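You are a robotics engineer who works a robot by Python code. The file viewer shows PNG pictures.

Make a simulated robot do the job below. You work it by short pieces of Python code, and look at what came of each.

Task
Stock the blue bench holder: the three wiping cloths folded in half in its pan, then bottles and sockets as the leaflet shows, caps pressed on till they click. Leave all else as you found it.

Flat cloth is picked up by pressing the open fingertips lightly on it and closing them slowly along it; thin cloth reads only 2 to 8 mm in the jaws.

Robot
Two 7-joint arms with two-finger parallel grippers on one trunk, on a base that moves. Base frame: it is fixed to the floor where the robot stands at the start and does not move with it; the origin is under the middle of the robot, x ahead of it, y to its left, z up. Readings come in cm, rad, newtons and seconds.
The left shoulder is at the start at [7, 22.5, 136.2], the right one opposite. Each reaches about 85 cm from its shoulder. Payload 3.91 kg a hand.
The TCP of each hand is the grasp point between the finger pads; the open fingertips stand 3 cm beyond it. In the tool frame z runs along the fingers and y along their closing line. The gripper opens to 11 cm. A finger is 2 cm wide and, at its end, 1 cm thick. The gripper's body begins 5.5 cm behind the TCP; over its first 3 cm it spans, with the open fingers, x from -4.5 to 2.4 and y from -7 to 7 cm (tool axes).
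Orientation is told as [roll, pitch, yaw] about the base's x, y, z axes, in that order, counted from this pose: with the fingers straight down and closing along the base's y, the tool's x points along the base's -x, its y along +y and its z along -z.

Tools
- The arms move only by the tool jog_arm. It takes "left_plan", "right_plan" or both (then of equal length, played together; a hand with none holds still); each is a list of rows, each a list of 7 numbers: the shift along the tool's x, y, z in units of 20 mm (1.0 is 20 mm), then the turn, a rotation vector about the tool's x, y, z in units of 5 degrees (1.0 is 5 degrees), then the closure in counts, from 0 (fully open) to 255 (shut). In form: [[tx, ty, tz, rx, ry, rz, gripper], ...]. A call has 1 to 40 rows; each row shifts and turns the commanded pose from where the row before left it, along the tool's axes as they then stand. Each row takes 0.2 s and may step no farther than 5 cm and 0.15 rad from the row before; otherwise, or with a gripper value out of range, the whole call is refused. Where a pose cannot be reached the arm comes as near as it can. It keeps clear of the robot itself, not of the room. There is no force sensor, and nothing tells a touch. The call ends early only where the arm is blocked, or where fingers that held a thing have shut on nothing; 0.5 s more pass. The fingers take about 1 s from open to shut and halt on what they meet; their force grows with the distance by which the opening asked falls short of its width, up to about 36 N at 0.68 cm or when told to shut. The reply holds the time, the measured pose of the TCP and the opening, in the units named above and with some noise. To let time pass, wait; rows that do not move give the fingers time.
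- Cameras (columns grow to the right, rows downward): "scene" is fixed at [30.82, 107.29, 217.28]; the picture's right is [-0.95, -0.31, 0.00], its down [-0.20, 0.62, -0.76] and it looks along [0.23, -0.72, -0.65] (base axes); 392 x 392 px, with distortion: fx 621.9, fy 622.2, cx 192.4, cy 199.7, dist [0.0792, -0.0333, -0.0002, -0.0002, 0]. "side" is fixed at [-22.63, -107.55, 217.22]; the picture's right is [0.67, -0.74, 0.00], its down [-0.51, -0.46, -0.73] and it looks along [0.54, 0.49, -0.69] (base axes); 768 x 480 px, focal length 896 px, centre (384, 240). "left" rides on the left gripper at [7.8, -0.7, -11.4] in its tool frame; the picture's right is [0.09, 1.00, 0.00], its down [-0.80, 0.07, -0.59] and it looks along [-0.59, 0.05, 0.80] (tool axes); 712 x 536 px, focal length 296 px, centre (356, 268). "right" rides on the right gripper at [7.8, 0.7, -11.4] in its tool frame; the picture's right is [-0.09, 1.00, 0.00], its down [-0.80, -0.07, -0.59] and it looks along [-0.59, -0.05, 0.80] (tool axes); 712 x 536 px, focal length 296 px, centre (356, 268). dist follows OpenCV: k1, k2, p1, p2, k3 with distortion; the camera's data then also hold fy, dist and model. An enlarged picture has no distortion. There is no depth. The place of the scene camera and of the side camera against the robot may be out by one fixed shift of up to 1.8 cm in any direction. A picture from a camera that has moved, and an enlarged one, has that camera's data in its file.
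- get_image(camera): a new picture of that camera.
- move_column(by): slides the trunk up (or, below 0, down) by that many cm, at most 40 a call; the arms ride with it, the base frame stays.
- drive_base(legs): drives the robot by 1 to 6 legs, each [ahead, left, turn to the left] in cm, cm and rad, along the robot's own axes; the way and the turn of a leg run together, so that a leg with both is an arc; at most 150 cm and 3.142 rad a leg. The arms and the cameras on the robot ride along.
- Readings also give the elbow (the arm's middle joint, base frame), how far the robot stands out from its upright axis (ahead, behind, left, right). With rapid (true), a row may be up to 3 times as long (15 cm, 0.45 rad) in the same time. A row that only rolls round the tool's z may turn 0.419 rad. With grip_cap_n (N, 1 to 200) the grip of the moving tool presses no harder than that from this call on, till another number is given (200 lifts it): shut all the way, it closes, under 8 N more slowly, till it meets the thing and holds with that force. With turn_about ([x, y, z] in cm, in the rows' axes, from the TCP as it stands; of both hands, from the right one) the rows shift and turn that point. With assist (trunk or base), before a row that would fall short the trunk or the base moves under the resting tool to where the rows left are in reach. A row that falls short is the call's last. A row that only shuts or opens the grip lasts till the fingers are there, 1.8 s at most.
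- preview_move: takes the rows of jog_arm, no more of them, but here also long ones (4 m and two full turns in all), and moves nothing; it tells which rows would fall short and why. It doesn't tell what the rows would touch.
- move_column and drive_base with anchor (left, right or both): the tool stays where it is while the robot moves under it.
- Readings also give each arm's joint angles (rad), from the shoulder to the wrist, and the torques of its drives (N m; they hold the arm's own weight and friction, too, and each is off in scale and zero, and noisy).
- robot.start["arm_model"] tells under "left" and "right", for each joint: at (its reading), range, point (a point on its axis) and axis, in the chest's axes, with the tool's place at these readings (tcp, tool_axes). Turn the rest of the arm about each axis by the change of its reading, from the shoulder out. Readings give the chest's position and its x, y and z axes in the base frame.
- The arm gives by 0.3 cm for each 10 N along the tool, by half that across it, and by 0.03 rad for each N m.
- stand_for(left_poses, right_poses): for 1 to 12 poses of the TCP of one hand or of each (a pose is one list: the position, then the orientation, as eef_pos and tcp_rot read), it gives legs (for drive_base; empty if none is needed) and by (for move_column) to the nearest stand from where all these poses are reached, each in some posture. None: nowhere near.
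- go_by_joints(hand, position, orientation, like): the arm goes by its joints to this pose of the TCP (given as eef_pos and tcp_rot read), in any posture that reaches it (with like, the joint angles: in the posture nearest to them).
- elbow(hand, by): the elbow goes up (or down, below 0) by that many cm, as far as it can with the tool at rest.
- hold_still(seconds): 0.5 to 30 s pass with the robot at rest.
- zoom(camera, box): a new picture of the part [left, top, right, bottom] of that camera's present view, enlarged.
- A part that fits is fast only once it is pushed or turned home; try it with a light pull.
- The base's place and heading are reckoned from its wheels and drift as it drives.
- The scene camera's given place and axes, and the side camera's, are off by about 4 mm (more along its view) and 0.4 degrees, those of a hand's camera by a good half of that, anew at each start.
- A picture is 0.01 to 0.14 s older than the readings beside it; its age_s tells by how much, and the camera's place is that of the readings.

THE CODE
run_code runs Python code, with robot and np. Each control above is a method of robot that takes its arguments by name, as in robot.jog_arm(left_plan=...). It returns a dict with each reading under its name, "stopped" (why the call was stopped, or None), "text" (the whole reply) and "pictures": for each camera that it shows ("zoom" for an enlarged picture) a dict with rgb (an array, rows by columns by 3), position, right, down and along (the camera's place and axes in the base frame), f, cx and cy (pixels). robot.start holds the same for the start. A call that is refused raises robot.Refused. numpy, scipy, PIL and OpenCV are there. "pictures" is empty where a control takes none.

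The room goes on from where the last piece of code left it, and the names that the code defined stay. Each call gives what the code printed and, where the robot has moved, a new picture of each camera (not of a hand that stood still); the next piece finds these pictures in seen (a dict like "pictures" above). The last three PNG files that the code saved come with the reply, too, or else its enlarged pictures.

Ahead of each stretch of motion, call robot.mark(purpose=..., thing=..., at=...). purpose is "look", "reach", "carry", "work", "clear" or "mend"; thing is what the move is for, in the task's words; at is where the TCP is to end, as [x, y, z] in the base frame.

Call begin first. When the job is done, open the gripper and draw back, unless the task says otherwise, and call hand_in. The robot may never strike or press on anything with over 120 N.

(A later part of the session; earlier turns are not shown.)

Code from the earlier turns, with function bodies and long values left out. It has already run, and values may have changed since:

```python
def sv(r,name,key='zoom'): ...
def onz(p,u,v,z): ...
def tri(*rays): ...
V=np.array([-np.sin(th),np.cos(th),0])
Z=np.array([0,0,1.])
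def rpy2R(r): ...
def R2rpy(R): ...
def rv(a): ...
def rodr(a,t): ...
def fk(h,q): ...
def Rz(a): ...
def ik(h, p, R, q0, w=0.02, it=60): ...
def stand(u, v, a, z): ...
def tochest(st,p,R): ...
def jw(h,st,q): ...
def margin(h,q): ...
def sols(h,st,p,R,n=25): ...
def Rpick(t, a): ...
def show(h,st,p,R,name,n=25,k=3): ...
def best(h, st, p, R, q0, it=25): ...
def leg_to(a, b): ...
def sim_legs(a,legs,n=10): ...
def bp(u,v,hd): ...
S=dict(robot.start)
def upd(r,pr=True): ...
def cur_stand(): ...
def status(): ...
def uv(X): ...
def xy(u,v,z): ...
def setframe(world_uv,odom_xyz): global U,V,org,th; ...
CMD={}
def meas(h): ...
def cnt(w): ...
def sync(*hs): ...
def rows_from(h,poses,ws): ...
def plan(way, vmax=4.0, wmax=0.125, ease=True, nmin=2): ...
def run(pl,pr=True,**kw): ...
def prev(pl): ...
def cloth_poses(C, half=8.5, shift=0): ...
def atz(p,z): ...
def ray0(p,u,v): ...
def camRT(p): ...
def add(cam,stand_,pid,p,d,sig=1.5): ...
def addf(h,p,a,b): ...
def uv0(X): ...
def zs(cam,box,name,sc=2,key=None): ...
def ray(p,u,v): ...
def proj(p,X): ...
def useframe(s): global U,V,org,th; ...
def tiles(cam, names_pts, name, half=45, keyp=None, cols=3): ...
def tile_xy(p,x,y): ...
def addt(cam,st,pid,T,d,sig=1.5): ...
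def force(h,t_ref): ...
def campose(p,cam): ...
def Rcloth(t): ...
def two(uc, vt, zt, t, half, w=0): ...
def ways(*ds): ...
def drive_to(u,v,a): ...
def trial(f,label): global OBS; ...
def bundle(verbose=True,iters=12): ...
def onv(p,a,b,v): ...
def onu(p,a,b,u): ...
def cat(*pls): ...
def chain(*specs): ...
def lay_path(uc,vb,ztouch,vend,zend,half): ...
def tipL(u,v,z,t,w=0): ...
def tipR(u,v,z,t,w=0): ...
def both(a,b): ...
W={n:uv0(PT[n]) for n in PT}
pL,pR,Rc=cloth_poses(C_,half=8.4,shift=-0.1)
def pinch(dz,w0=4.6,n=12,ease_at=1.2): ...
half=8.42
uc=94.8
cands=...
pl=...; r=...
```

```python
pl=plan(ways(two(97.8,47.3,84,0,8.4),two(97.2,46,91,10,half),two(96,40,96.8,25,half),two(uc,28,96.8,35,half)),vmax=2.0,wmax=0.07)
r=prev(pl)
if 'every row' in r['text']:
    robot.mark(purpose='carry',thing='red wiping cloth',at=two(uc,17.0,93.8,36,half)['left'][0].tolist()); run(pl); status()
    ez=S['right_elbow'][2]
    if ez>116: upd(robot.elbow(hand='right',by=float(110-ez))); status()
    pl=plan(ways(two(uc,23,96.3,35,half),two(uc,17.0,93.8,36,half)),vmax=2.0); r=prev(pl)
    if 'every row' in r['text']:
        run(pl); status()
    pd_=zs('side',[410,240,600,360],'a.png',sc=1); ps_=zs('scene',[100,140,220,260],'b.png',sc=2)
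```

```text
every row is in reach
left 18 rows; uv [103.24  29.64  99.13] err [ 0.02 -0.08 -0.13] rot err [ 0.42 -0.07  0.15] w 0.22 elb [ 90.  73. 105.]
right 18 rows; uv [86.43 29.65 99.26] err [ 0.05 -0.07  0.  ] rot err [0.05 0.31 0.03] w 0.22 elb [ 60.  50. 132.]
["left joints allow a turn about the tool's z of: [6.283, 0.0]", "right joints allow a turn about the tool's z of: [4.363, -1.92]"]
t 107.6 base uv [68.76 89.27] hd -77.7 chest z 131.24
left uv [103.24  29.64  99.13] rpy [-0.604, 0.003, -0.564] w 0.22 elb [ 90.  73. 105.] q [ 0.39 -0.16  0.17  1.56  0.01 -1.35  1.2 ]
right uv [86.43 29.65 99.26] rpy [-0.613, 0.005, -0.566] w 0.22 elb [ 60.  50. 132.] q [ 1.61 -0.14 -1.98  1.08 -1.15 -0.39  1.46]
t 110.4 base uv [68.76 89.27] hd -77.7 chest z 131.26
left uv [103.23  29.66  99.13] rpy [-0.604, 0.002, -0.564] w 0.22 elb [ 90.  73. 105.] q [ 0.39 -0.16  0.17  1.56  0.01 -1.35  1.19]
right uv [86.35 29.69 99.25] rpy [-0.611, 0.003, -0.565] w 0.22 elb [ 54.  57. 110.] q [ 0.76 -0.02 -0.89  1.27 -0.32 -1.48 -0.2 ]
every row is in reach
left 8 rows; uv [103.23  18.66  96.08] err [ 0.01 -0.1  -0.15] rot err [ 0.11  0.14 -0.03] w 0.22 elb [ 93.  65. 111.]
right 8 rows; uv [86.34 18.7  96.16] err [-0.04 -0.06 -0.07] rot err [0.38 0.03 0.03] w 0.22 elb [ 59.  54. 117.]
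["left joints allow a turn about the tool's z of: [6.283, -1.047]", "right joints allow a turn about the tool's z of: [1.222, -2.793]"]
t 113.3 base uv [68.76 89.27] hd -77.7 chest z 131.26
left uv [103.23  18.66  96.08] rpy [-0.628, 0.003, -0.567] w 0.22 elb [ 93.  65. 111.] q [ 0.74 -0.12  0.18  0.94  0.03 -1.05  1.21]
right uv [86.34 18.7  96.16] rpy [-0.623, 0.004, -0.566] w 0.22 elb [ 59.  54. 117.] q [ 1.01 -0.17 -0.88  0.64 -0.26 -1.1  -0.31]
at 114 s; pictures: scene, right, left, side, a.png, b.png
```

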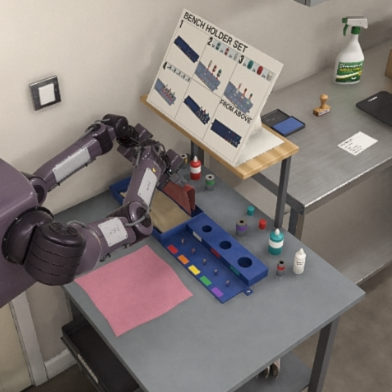

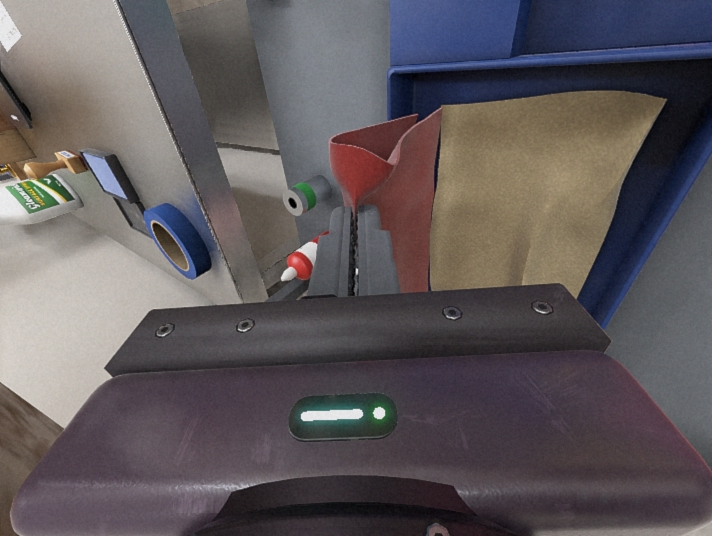

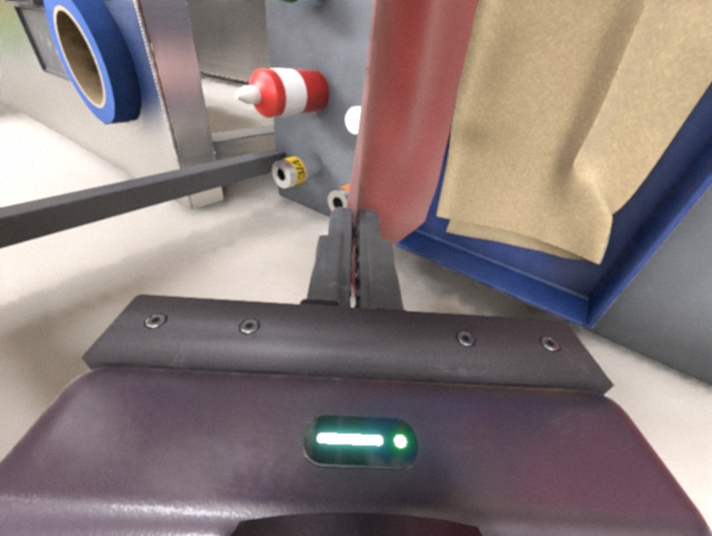

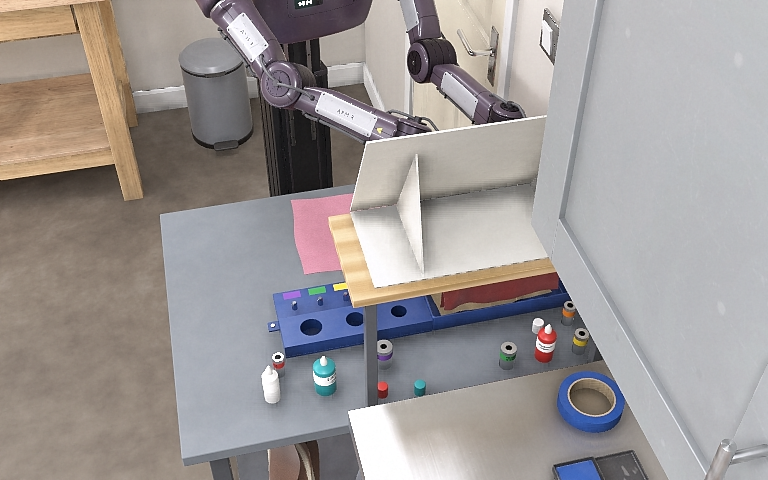

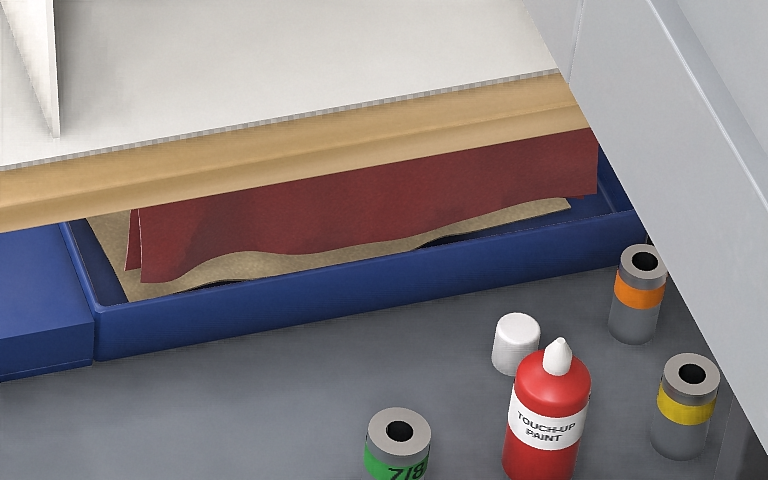

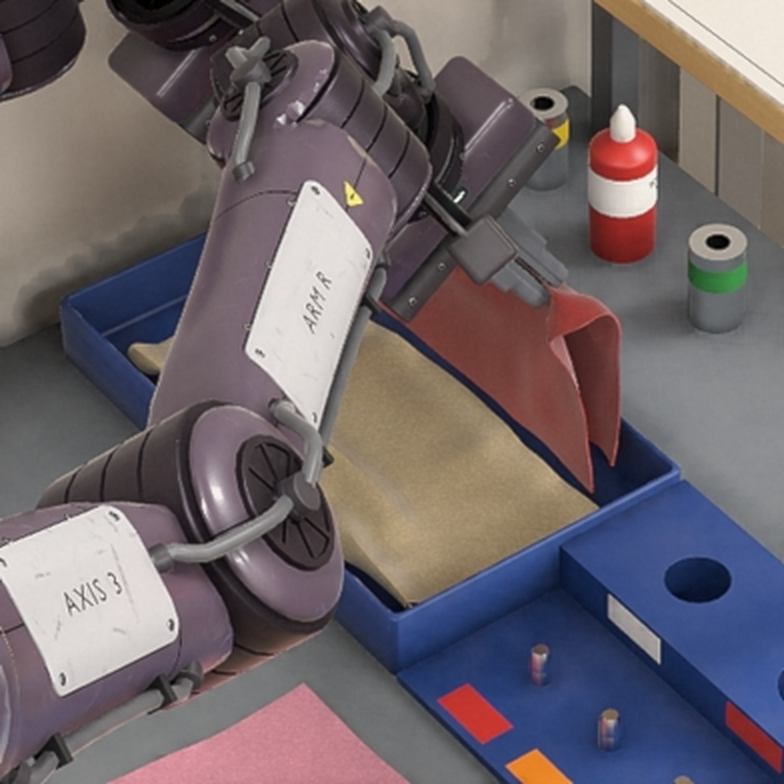

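```python
for a,b in (((126,271),(591,494)),((141,283),(615,465))):
    X,e=tri(ray(pd_,*a),ray(ps_,*b)); print(uv(X),e)
sl=dict(seen['left'],cam='left')
X,e=tri(ray(pd_,598,194),ray(sl,391,245)); print(uv(X),e)
for q in [(598,194),(500,205),(330,254),(240,251)]: print([uv(onz(pd_,*q,z)).round(1).tolist() for z in (82,83)])
pa=zs('left',[330,150,640,340],'a.png',sc=1); pb=zs('right',[310,70,680,300],'b.png',sc=1)
```

```text
[82.63 16.92 82.44] [0.01, 0.01]
[82.88 15.23 83.26] [0.02, 0.02]
[108.31  15.09  84.43] [1.08, 1.08]
[[108.3, 16.6, 82.0], [107.8, 15.7, 83.0]]
[[103.0, 17.1, 82.0], [102.6, 16.2, 83.0]]
[[93.3, 15.9, 82.0], [92.9, 15.1, 83.0]]
[[88.9, 17.2, 82.0], [88.5, 16.4, 83.0]]
at 114 s; pictures: a.png, b.png
```

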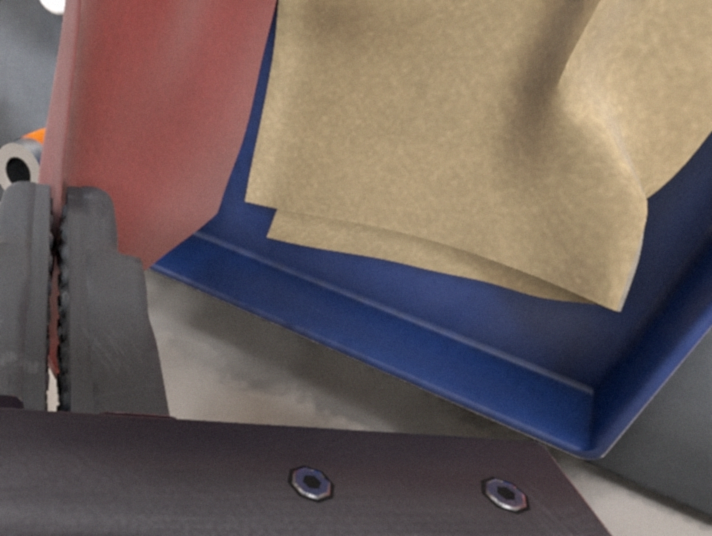

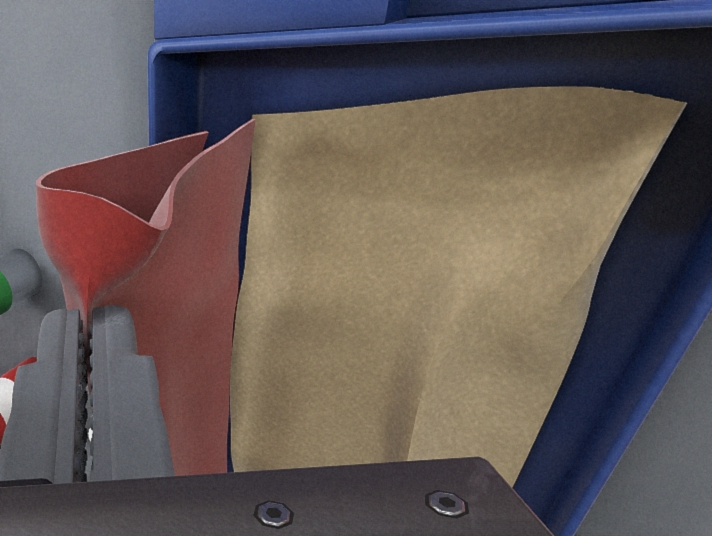

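```python
uc=94.5
def lay(uc,vb,zt,vend,zend,half):
    return chain((ways(two(uc,vb,zt+0.9,36,half)),dict(vmax=0.7,ease=False)),(ways(two(uc,vb+0.1,zt,36,half)),dict(vmax=0.45,ease=False)),
      (ways(two(uc,vb+2.0,zt-1.3,36,half),two(uc,vb+4.9,zt-3.6,36,half),two(uc,vb+7.9,zt-6.2,33,half),two(uc,vend,zend,24,half)),dict(vmax=1.5,wmax=0.06)))
pl=lay(uc,15.7,91.9,26.6,83.2,half); r=prev(pl)
if 'every row' in r['text']:
    robot.mark(purpose='carry',thing='red wiping cloth',at=pl['left'][0][-1][0].tolist()); run(pl)
    pd_=zs('side',[410,240,600,360],'a.png',sc=1); ps_=zs('scene',[100,140,220,260],'b.png',sc=2)
```

```text
every row is in reach
left 18 rows; uv [102.91  27.75  85.86] err [-0.01 -0.07 -0.08] rot err [-0.04  0.16  0.26] w 0.22 elb [ 92.  70. 106.]
right 18 rows; uv [86.05 27.8  85.9 ] err [-0.03 -0.02 -0.04] rot err [ 0.06  0.1  -0.26] w 0.22 elb [ 58.  57. 111.]
["left joints allow a turn about the tool's z of: [6.283, -0.698]", "right joints allow a turn about the tool's z of: [0.873, -4.014]"]
at 118 s; pictures: scene, right, left, side, a.png, b.png
```

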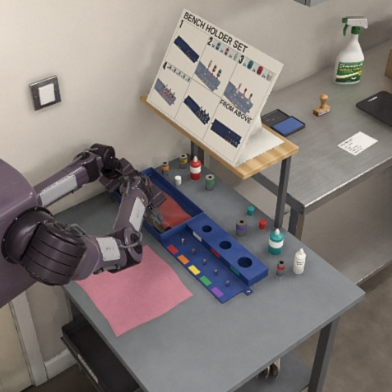

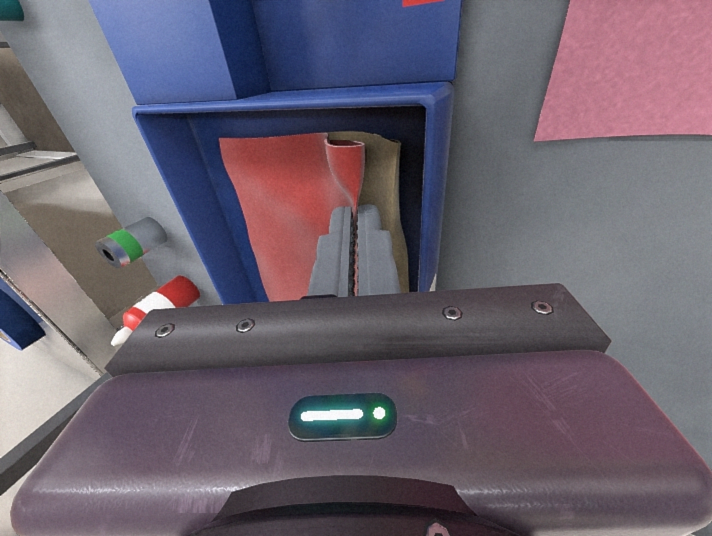

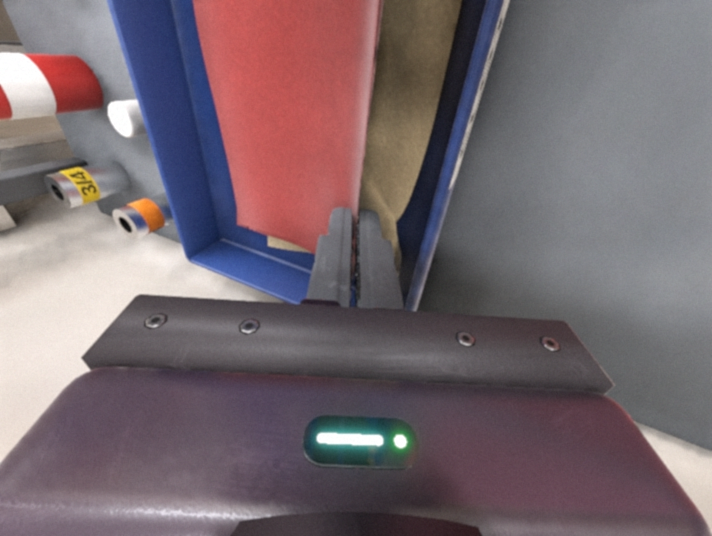

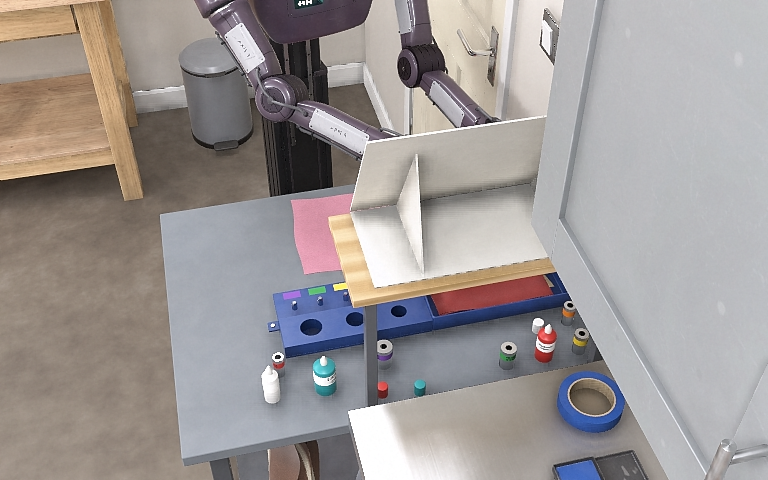

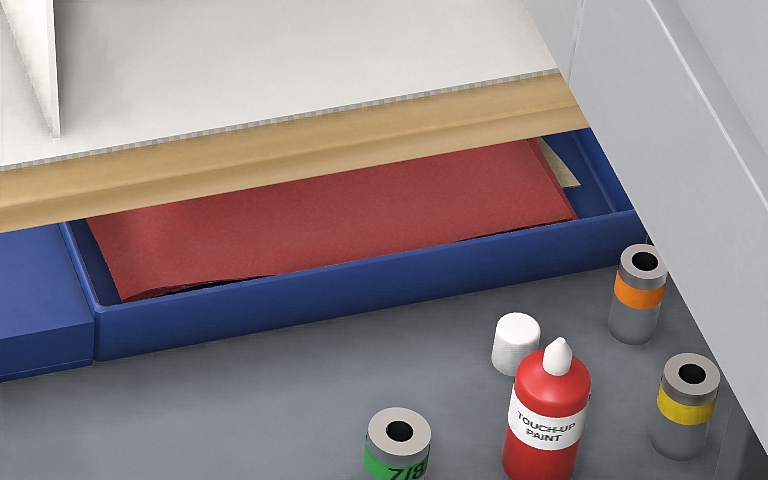

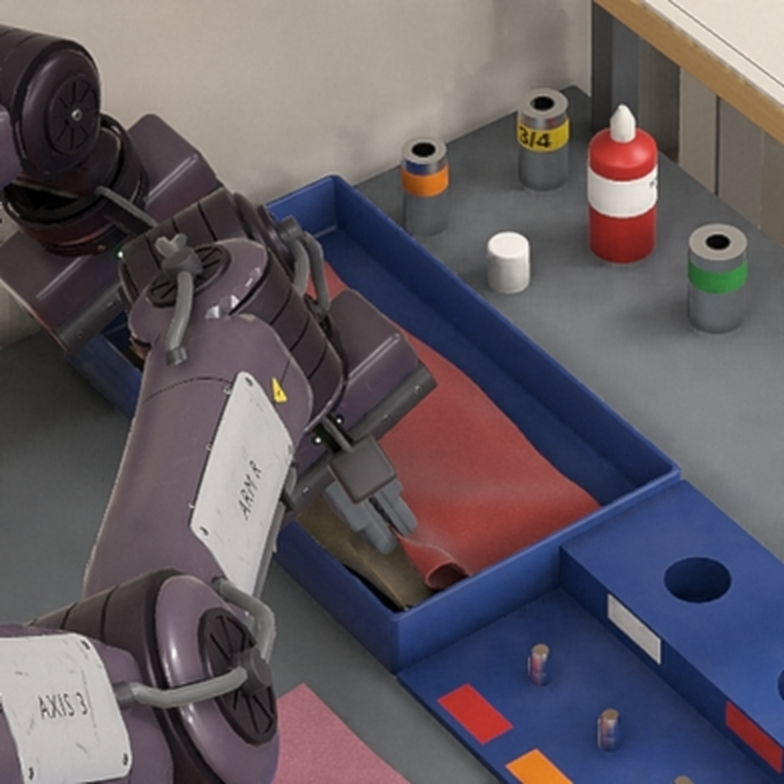

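```python
robot.mark(purpose='clear',thing='red wiping cloth',at=two(uc,28.5,87,24,half)['left'][0].tolist())
run({h:([CMD[h]],[1.1]) for h in CMD},pr=False)
pl=plan(ways(two(uc,27.6,85.0,24,half,1.2),two(uc,29.5,88,24,half,2.5)),vmax=1.5); run(pl)
pd_=zs('side',[410,240,600,360],'a.png',sc=1); pa=zs('left',[190,0,440,270],'b.png',sc=1); pb=zs('right',[180,70,440,300],'c.png',sc=1)
```

```text
["left joints allow a turn about the tool's z of: [6.283, -0.698]", "right joints allow a turn about the tool's z of: [0.873, -3.84]"]
left 6 rows; uv [102.94  30.65  90.65] err [ 0.02 -0.07 -0.09] rot err [ 0.3  -0.05  0.15] w 2.41 elb [ 92.  73. 105.]
right 6 rows; uv [86.06 30.59 90.82] err [-0.02 -0.13  0.08] rot err [ 0.18  0.09 -0.14] w 2.52 elb [ 56.  59. 109.]
["left joints allow a turn about the tool's z of: [6.283, -0.698]", "right joints allow a turn about the tool's z of: [1.396, -4.712]"]
at 121 s; pictures: scene, right, left, side, a.png, b.png, c.png
```

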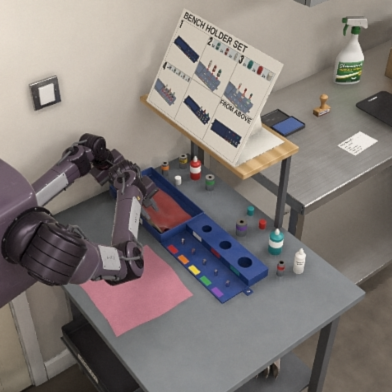

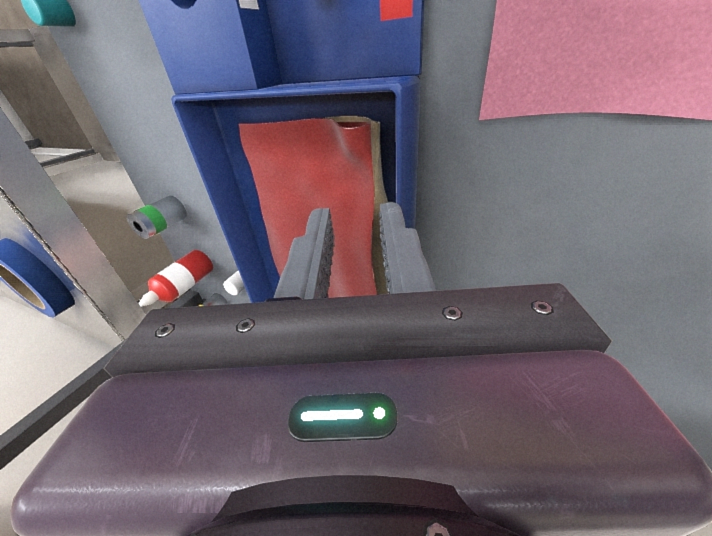

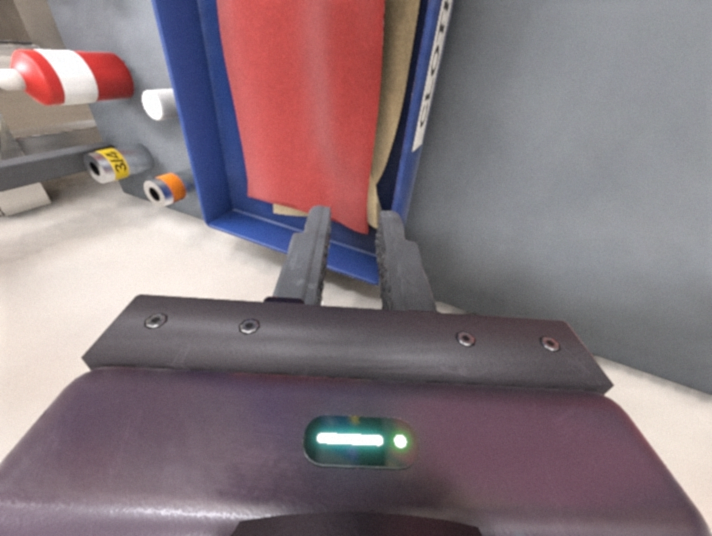

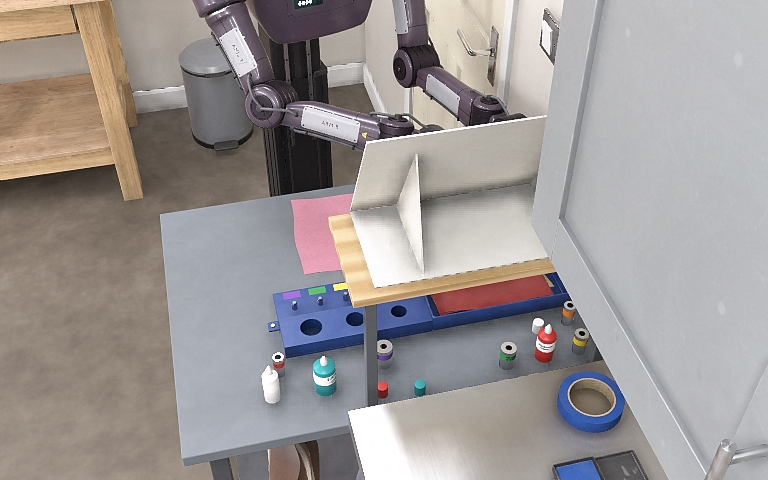

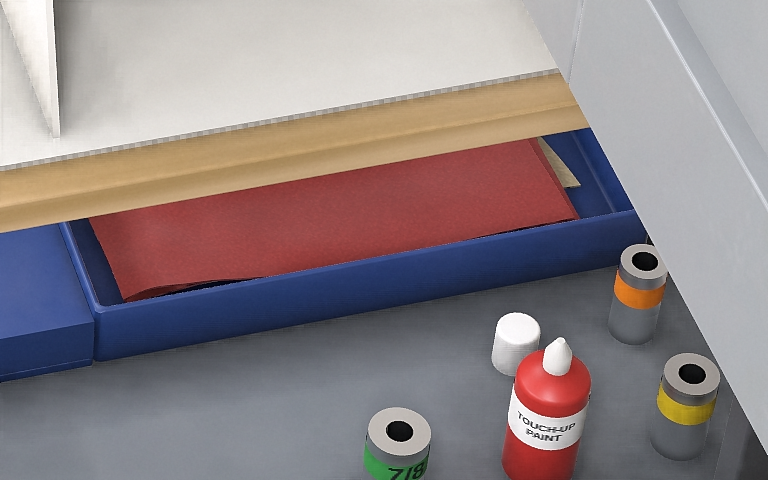

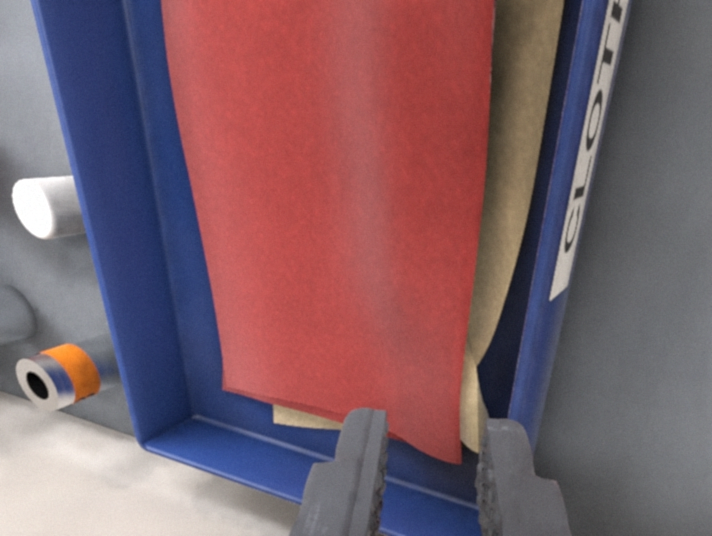

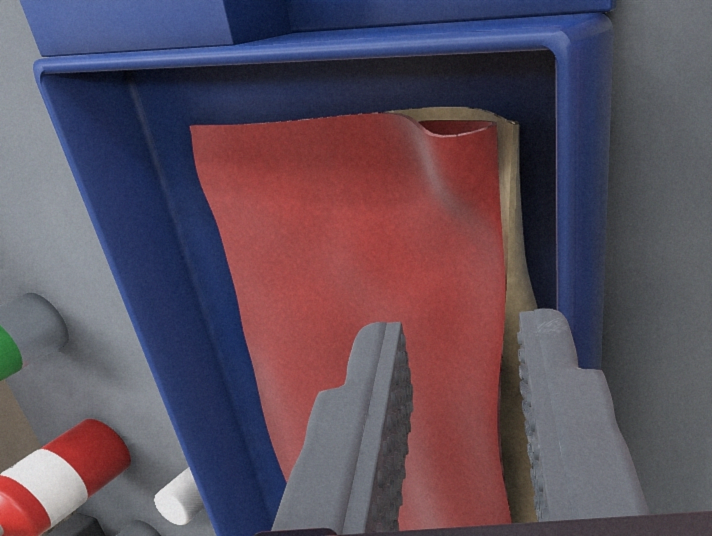

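```python
C_=[xy(*W[n]) for n in('pfr','pfl','pbl','pbr')]; print([uv(c) for c in C_])
pL,pR,Rc=cloth_poses(C_,half=8.45); print(uv(pL),uv(pR))
robot.mark(purpose='reach',thing='pink wiping cloth',at=atz(pL,84.0).tolist())
pl=plan(ways(two(82,41,87,10,8.45,4),{'left':(atz(pL,86.5),Rc,4.6),'right':(atz(pR,86.5),Rc,4.6)},{'left':(atz(pL,84.0),Rc,4.6),'right':(atz(pR,84.0),Rc,4.6)}),vmax=3,wmax=0.08)
r=prev(pl); print(len(pl['left'][0]))
c,C=cur_stand(); q=np.array(S['left_joint angles'])
for p_,R_ in pl['left'][0][::3]:
    q,e=ik('left',*tochest((c,C),p_,R_),q); print(jw('left',(c,C),q)[3].round(0),end=' ')
```

```text
[array([58.71, 60.52, 80.21]), array([83.57, 59.59, 80.22]), array([82.48, 34.38, 80.21]), array([57.55, 35.35, 80.19])]
[79.02 47.13 80.21] [62.13 47.78 80.21]
every row is in reach
13
[ 92.  74. 104.] [ 92.  78. 102.] [ 93.  80. 102.] [ 92.  81. 102.] [ 91.  81. 102.]
at 121 s; pictures: scene, side
```

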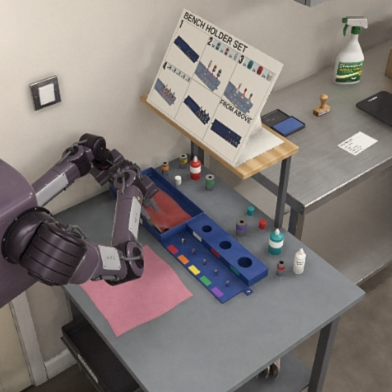

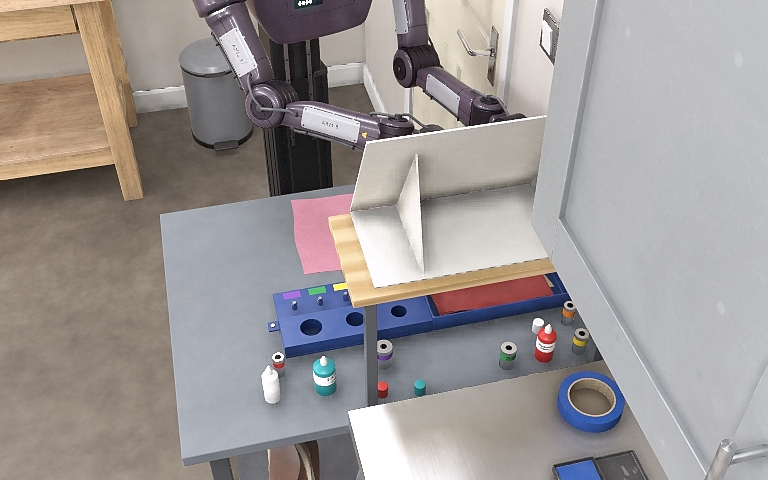

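```python
run(pl); status()
sl=None
```

```text
left 13 rows; uv [79.06 47.03 83.95] err [ 0.04 -0.1  -0.05] rot err [ 0.09 -0.07  0.04] w 4.62 elb [ 90.  81. 102.]
right 13 rows; uv [62.15 47.61 84.06] err [ 0.02 -0.17  0.06] rot err [-0.24 -0.04 -0.08] w 4.62 elb [ 49.  80. 101.]
["left joints allow a turn about the tool's z of: [1.92, -2.269]", "right joints allow a turn about the tool's z of: [0.349, -1.047]"]
t 125.0 base uv [68.76 89.27] hd -77.7 chest z 131.25
left uv [79.06 47.03 83.95] rpy [0.002, 0.0, -0.604] w 4.62 elb [ 90.  81. 102.] q [ 0.12 -0.05 -0.6   1.53  0.33 -1.67  1.6 ]
right uv [62.15 47.61 84.06] rpy [-0.003, -0.003, -0.606] w 4.62 elb [ 49.  80. 101.] q [-0.15 -0.07 -0.04  1.82 -0.67 -1.69 -0.63]
at 125 s; pictures: scene, right, left, side
```

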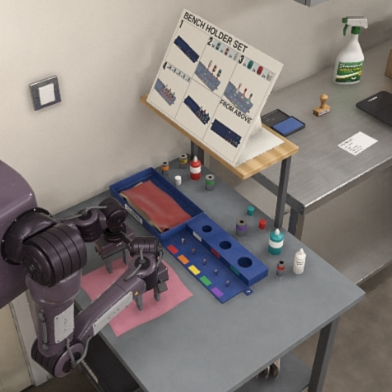

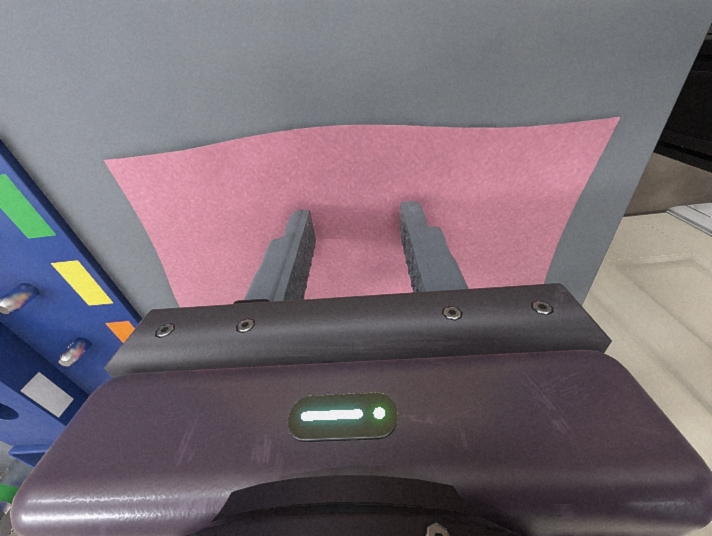

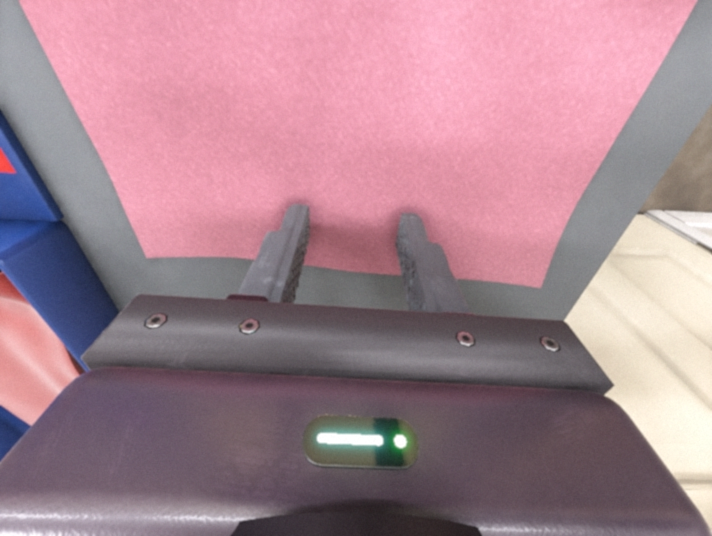

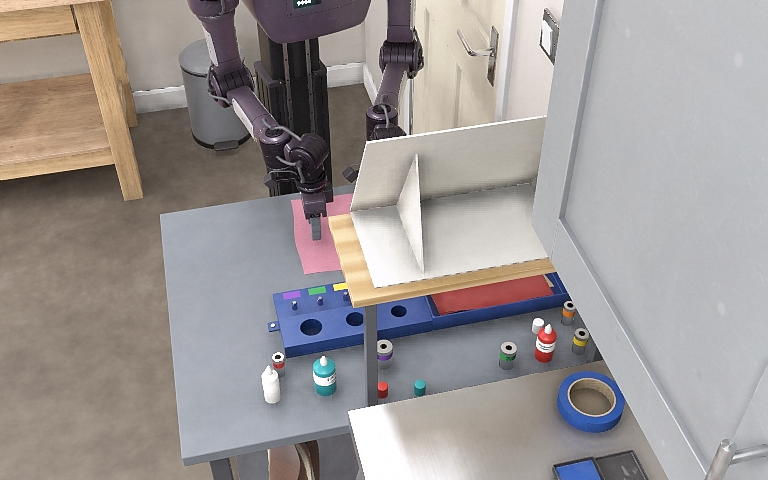

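```python
sl=dict(seen['left'],cam='left'); sr=dict(seen['right'],cam='right')
print(uv(onz(sl,146,258,80.22)),uv(onz(sl,542,288,80.22)),uv(onz(sr,104,160,80.22)),uv(onz(sr,620,117,80.22)))
t0L=np.array(S['left_joint torques']); t0R=np.array(S['right_joint torques'])
run(plan({'left':[(atz(pL,83.0)+0.08*V,Rc,4.6)],'right':[(atz(pR,82.98)+0.15*V,Rc,4.6)]},vmax=0.45,ease=False)); print(force('left',t0L),force('right',t0R))
dl=S['left_eef_pos'][2]-CMD['left'][0][2]+0.05; dr=S['right_eef_pos'][2]-CMD['right'][0][2]-0.06; print(dl,dr)
robot.mark(purpose='work',thing='pink wiping cloth',at=atz(pL,83.1).tolist())
r=pinch({'left':float(np.clip(0.23-dl,0,0.12)),'right':float(np.clip(0.22-dr,0,0.12))}); print(S['clock'])
pa=zs('left',[120,40,600,320],'a.png',sc=1); pb=zs('right',[120,60,600,320],'b.png',sc=1)
```

```text
[82.32 34.52 80.22] [83.48 59.65 80.22] [57.51 35.39 80.22] [58.69 60.38 80.22]
left 3 rows; uv [79.05 47.06 83.15] err [ 0.03 -0.16  0.15] rot err [-0.16 -0.03  0.15] w 4.62 elb [ 90.  81. 102.]
right 3 rows; uv [62.17 47.78 83.22] err [ 0.04 -0.14  0.24] rot err [ 0.1   0.14 -0.08] w 4.62 elb [ 49.  80. 101.]
["left joints allow a turn about the tool's z of: [2.443, -2.094]", "right joints allow a turn about the tool's z of: [0.524, -1.396]"]
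[ 1.3  -1.86  6.13] [-0.52  0.5   4.48]
0.20000000000000567 0.1799999999999949
left 15 rows; uv [79.01 47.07 83.15] err [-0.01 -0.14 -0.03] rot err [-0.09  0.07  0.04] w 0.22 elb [ 90.  81. 102.]
right 15 rows; uv [62.21 47.78 83.22] err [ 0.08 -0.15  0.07] rot err [0.07 0.09 0.15] w 0.22 elb [ 49.  80. 101.]
["left joints allow a turn about the tool's z of: [2.269, -2.094]", "right joints allow a turn about the tool's z of: [0.524, -1.396]"]
132.3
at 132 s; pictures: scene, right, left, side, a.png, b.png
```

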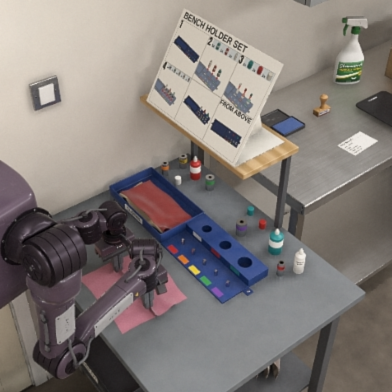

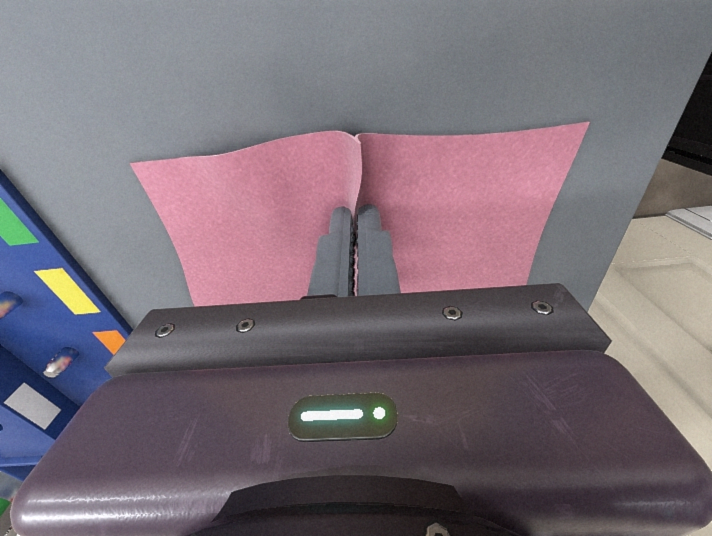

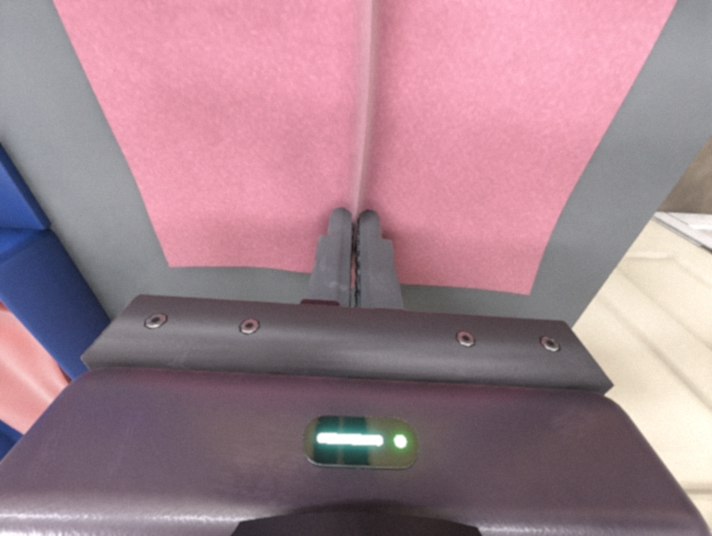

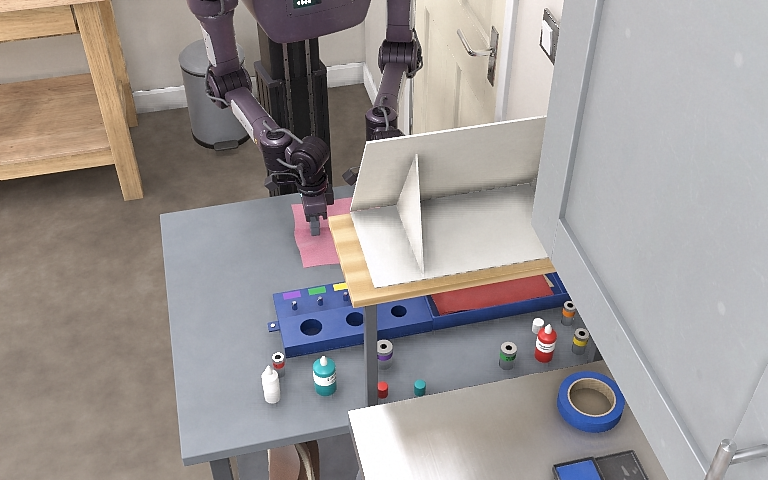

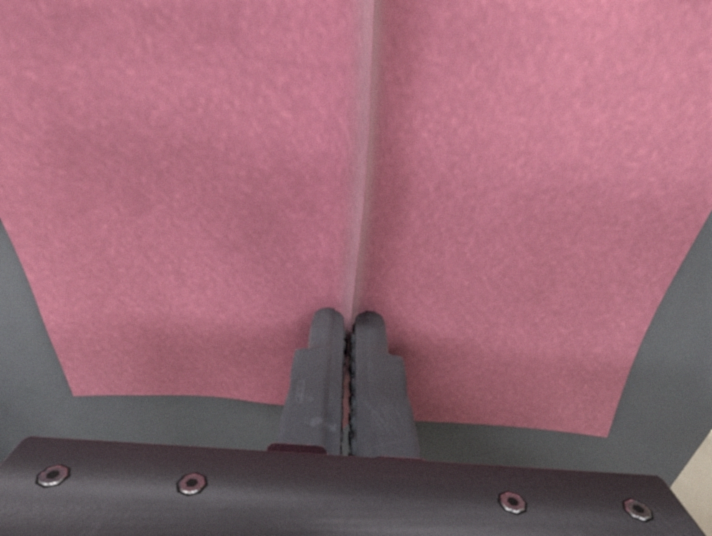

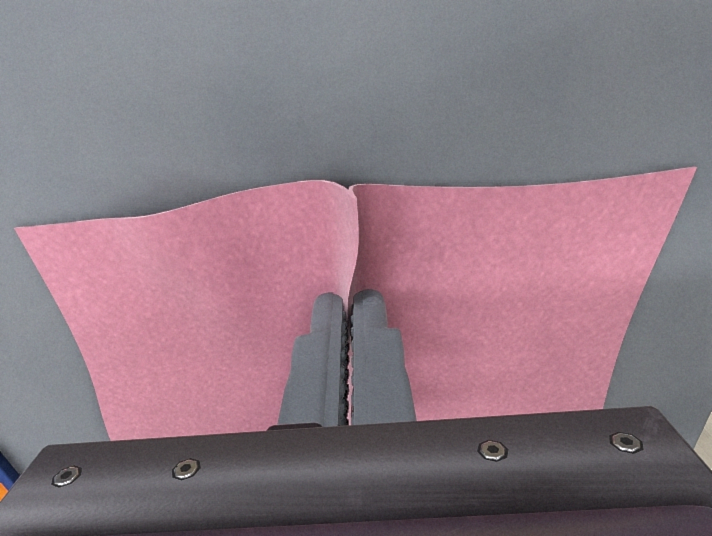

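```python
half=8.45; uc=94.5
robot.mark(purpose='carry',thing='pink wiping cloth',at=two(uc,17.0,94.0,36,half)['left'][0].tolist())
pl=plan(ways({'left':(atz(pL,87),Rc,0),'right':(atz(pR,87)+0.1*V,Rc,0)},two(72.5,44.5,92.5,14,half)),vmax=2.0,wmax=0.07)
r=prev(pl)
if 'every row' in r['text']: run(pl); status()
eu=uv(S['left_elbow'])[0]
pl=plan(ways(two(79,39,97,27,half),two(89,33,97,33,half),two(uc,24,96.8,35,half),two(uc,17.0,94.0,36,half)),vmax=2.2,wmax=0.07)
r=prev(pl)
if 'every row' in r['text'] and eu<98:
    run(pl); status()
    pd_=zs('side',[410,240,600,360],'a.png',sc=1); ps_=zs('scene',[100,140,220,260],'b.png',sc=2)
```

```text
every row is in reach
left 9 rows; uv [80.96 45.1  95.29] err [ 0.01 -0.13 -0.12] rot err [ 0.07 -0.04 -0.03] w 0.22 elb [ 94.  81. 102.]
right 9 rows; uv [64.07 45.14 95.4 ] err [ 0.02 -0.09 -0.01] rot err [-0.14 -0.05 -0.14] w 0.22 elb [ 50.  79. 101.]
["left joints allow a turn about the tool's z of: [1.571, -1.92]", "right joints allow a turn about the tool's z of: [0.0, -0.524]"]
t 135.1 base uv [68.76 89.27] hd -77.7 chest z 131.2
left uv [80.96 45.1  95.29] rpy [-0.243, 0.0, -0.567] w 0.22 elb [ 94.  81. 102.] q [ 0.16  0.08 -0.64  1.88  0.31 -1.75  1.71]
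right uv [64.07 45.14 95.4 ] rpy [-0.246, -0.002, -0.569] w 0.22 elb [ 50.  79. 101.] q [-0.1  -0.08 -0.12  2.09 -0.72 -1.82 -0.56]
every row is in reach
left 20 rows; uv [102.89  18.61  96.26] err [-0.06 -0.15 -0.17] rot err [ 0.32 -0.07 -0.03] w 0.22 elb [ 93.  65. 111.]
right 20 rows; uv [85.98 18.61 96.41] err [-0.07 -0.15 -0.02] rot err [ 0.02 -0.01 -0.14] w 0.22 elb [ 59.  54. 116.]
["left joints allow a turn about the tool's z of: [6.283, -1.047]", "right joints allow a turn about the tool's z of: [1.222, -3.316]"]
t 141.7 base uv [68.76 89.27] hd -77.7 chest z 131.25
left uv [102.89  18.61  96.26] rpy [-0.623, 0.002, -0.567] w 0.22 elb [ 93.  65. 111.] q [ 0.75 -0.14  0.19  0.94  0.08 -1.06  1.16]
right uv [85.98 18.61 96.41] rpy [-0.628, 0.0, -0.569] w 0.22 elb [ 59.  54. 116.] q [ 0.99 -0.15 -0.86  0.68 -0.23 -1.12 -0.34]
at 142 s; pictures: scene, right, left, side, a.png, b.png
```

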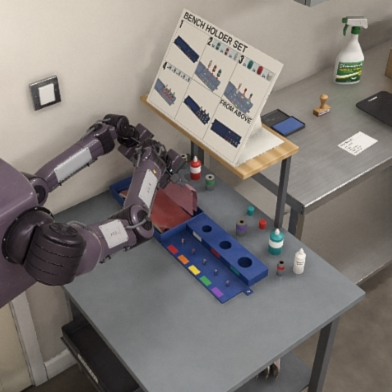

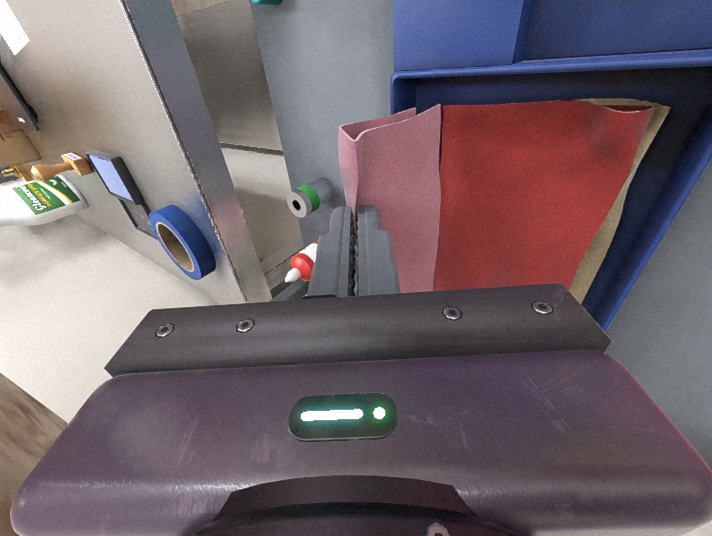

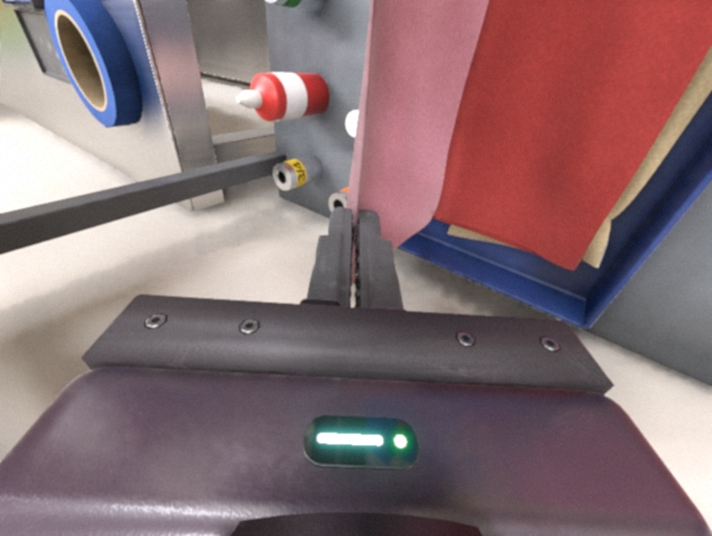

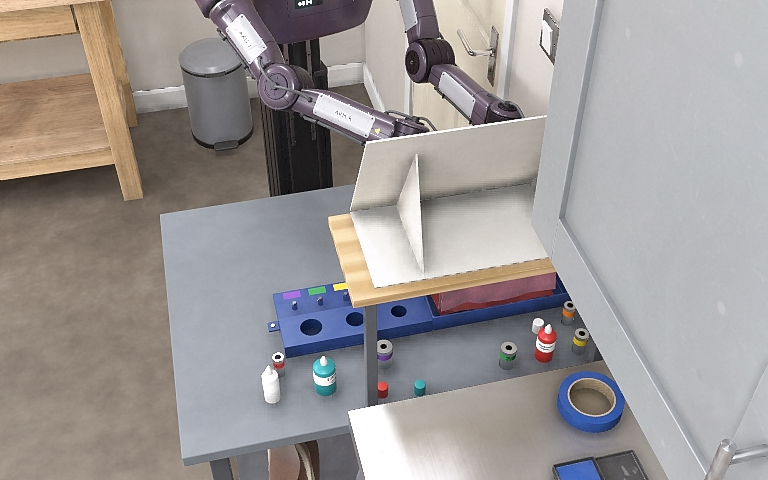

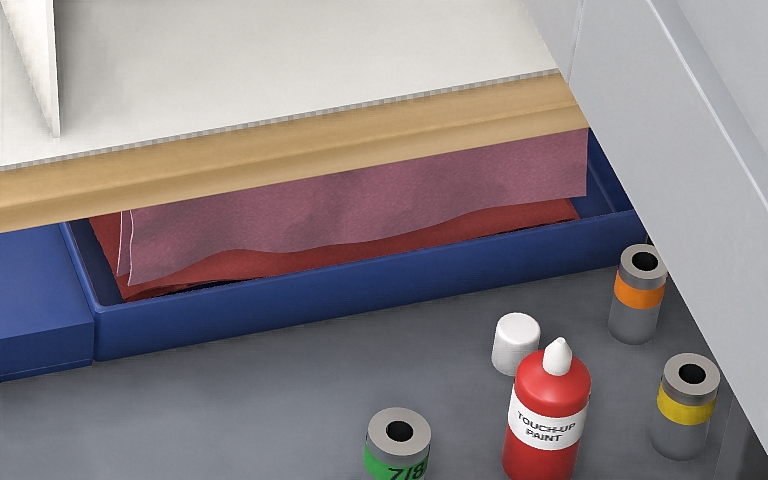

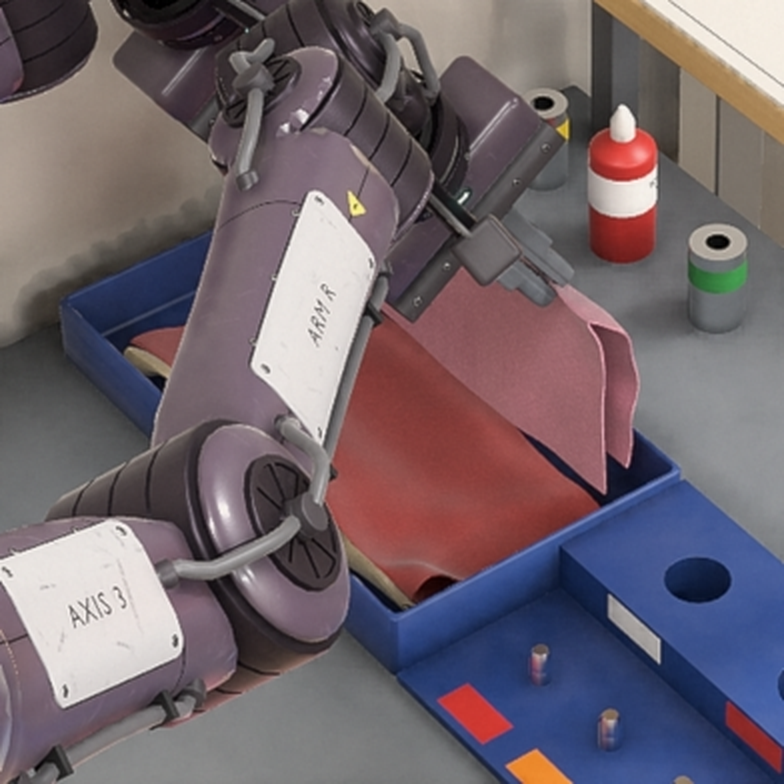

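```python
X,e=tri(ray(pd_,118,276),ray(ps_,606,494)); print(uv(X),e)
uc=94.8
pl=lay(uc,16.1,92.2,26.9,84.0,half); r=prev(pl)
if 'every row' in r['text']:
    robot.mark(purpose='carry',thing='pink wiping cloth',at=pl['left'][0][-1][0].tolist()); run(pl)
    pd_=zs('side',[410,240,600,360],'a.png',sc=1); ps_=zs('scene',[100,140,220,260],'b.png',sc=2)
```

```text
[82.04 16.47 82.65] [0.04, 0.04]
every row is in reach
left 17 rows; uv [103.21  28.06  86.65] err [-0.04 -0.06 -0.09] rot err [-0.16 -0.03  0.15] w 0.22 elb [ 92.  71. 106.]
right 17 rows; uv [86.32 27.97 86.73] err [-0.03 -0.15 -0.01] rot err [0.18 0.09 0.03] w 0.22 elb [ 58.  58. 111.]
["left joints allow a turn about the tool's z of: [6.283, -0.698]", "right joints allow a turn about the tool's z of: [0.698, -4.189]"]
at 146 s; pictures: scene, right, left, side, a.png, b.png
```

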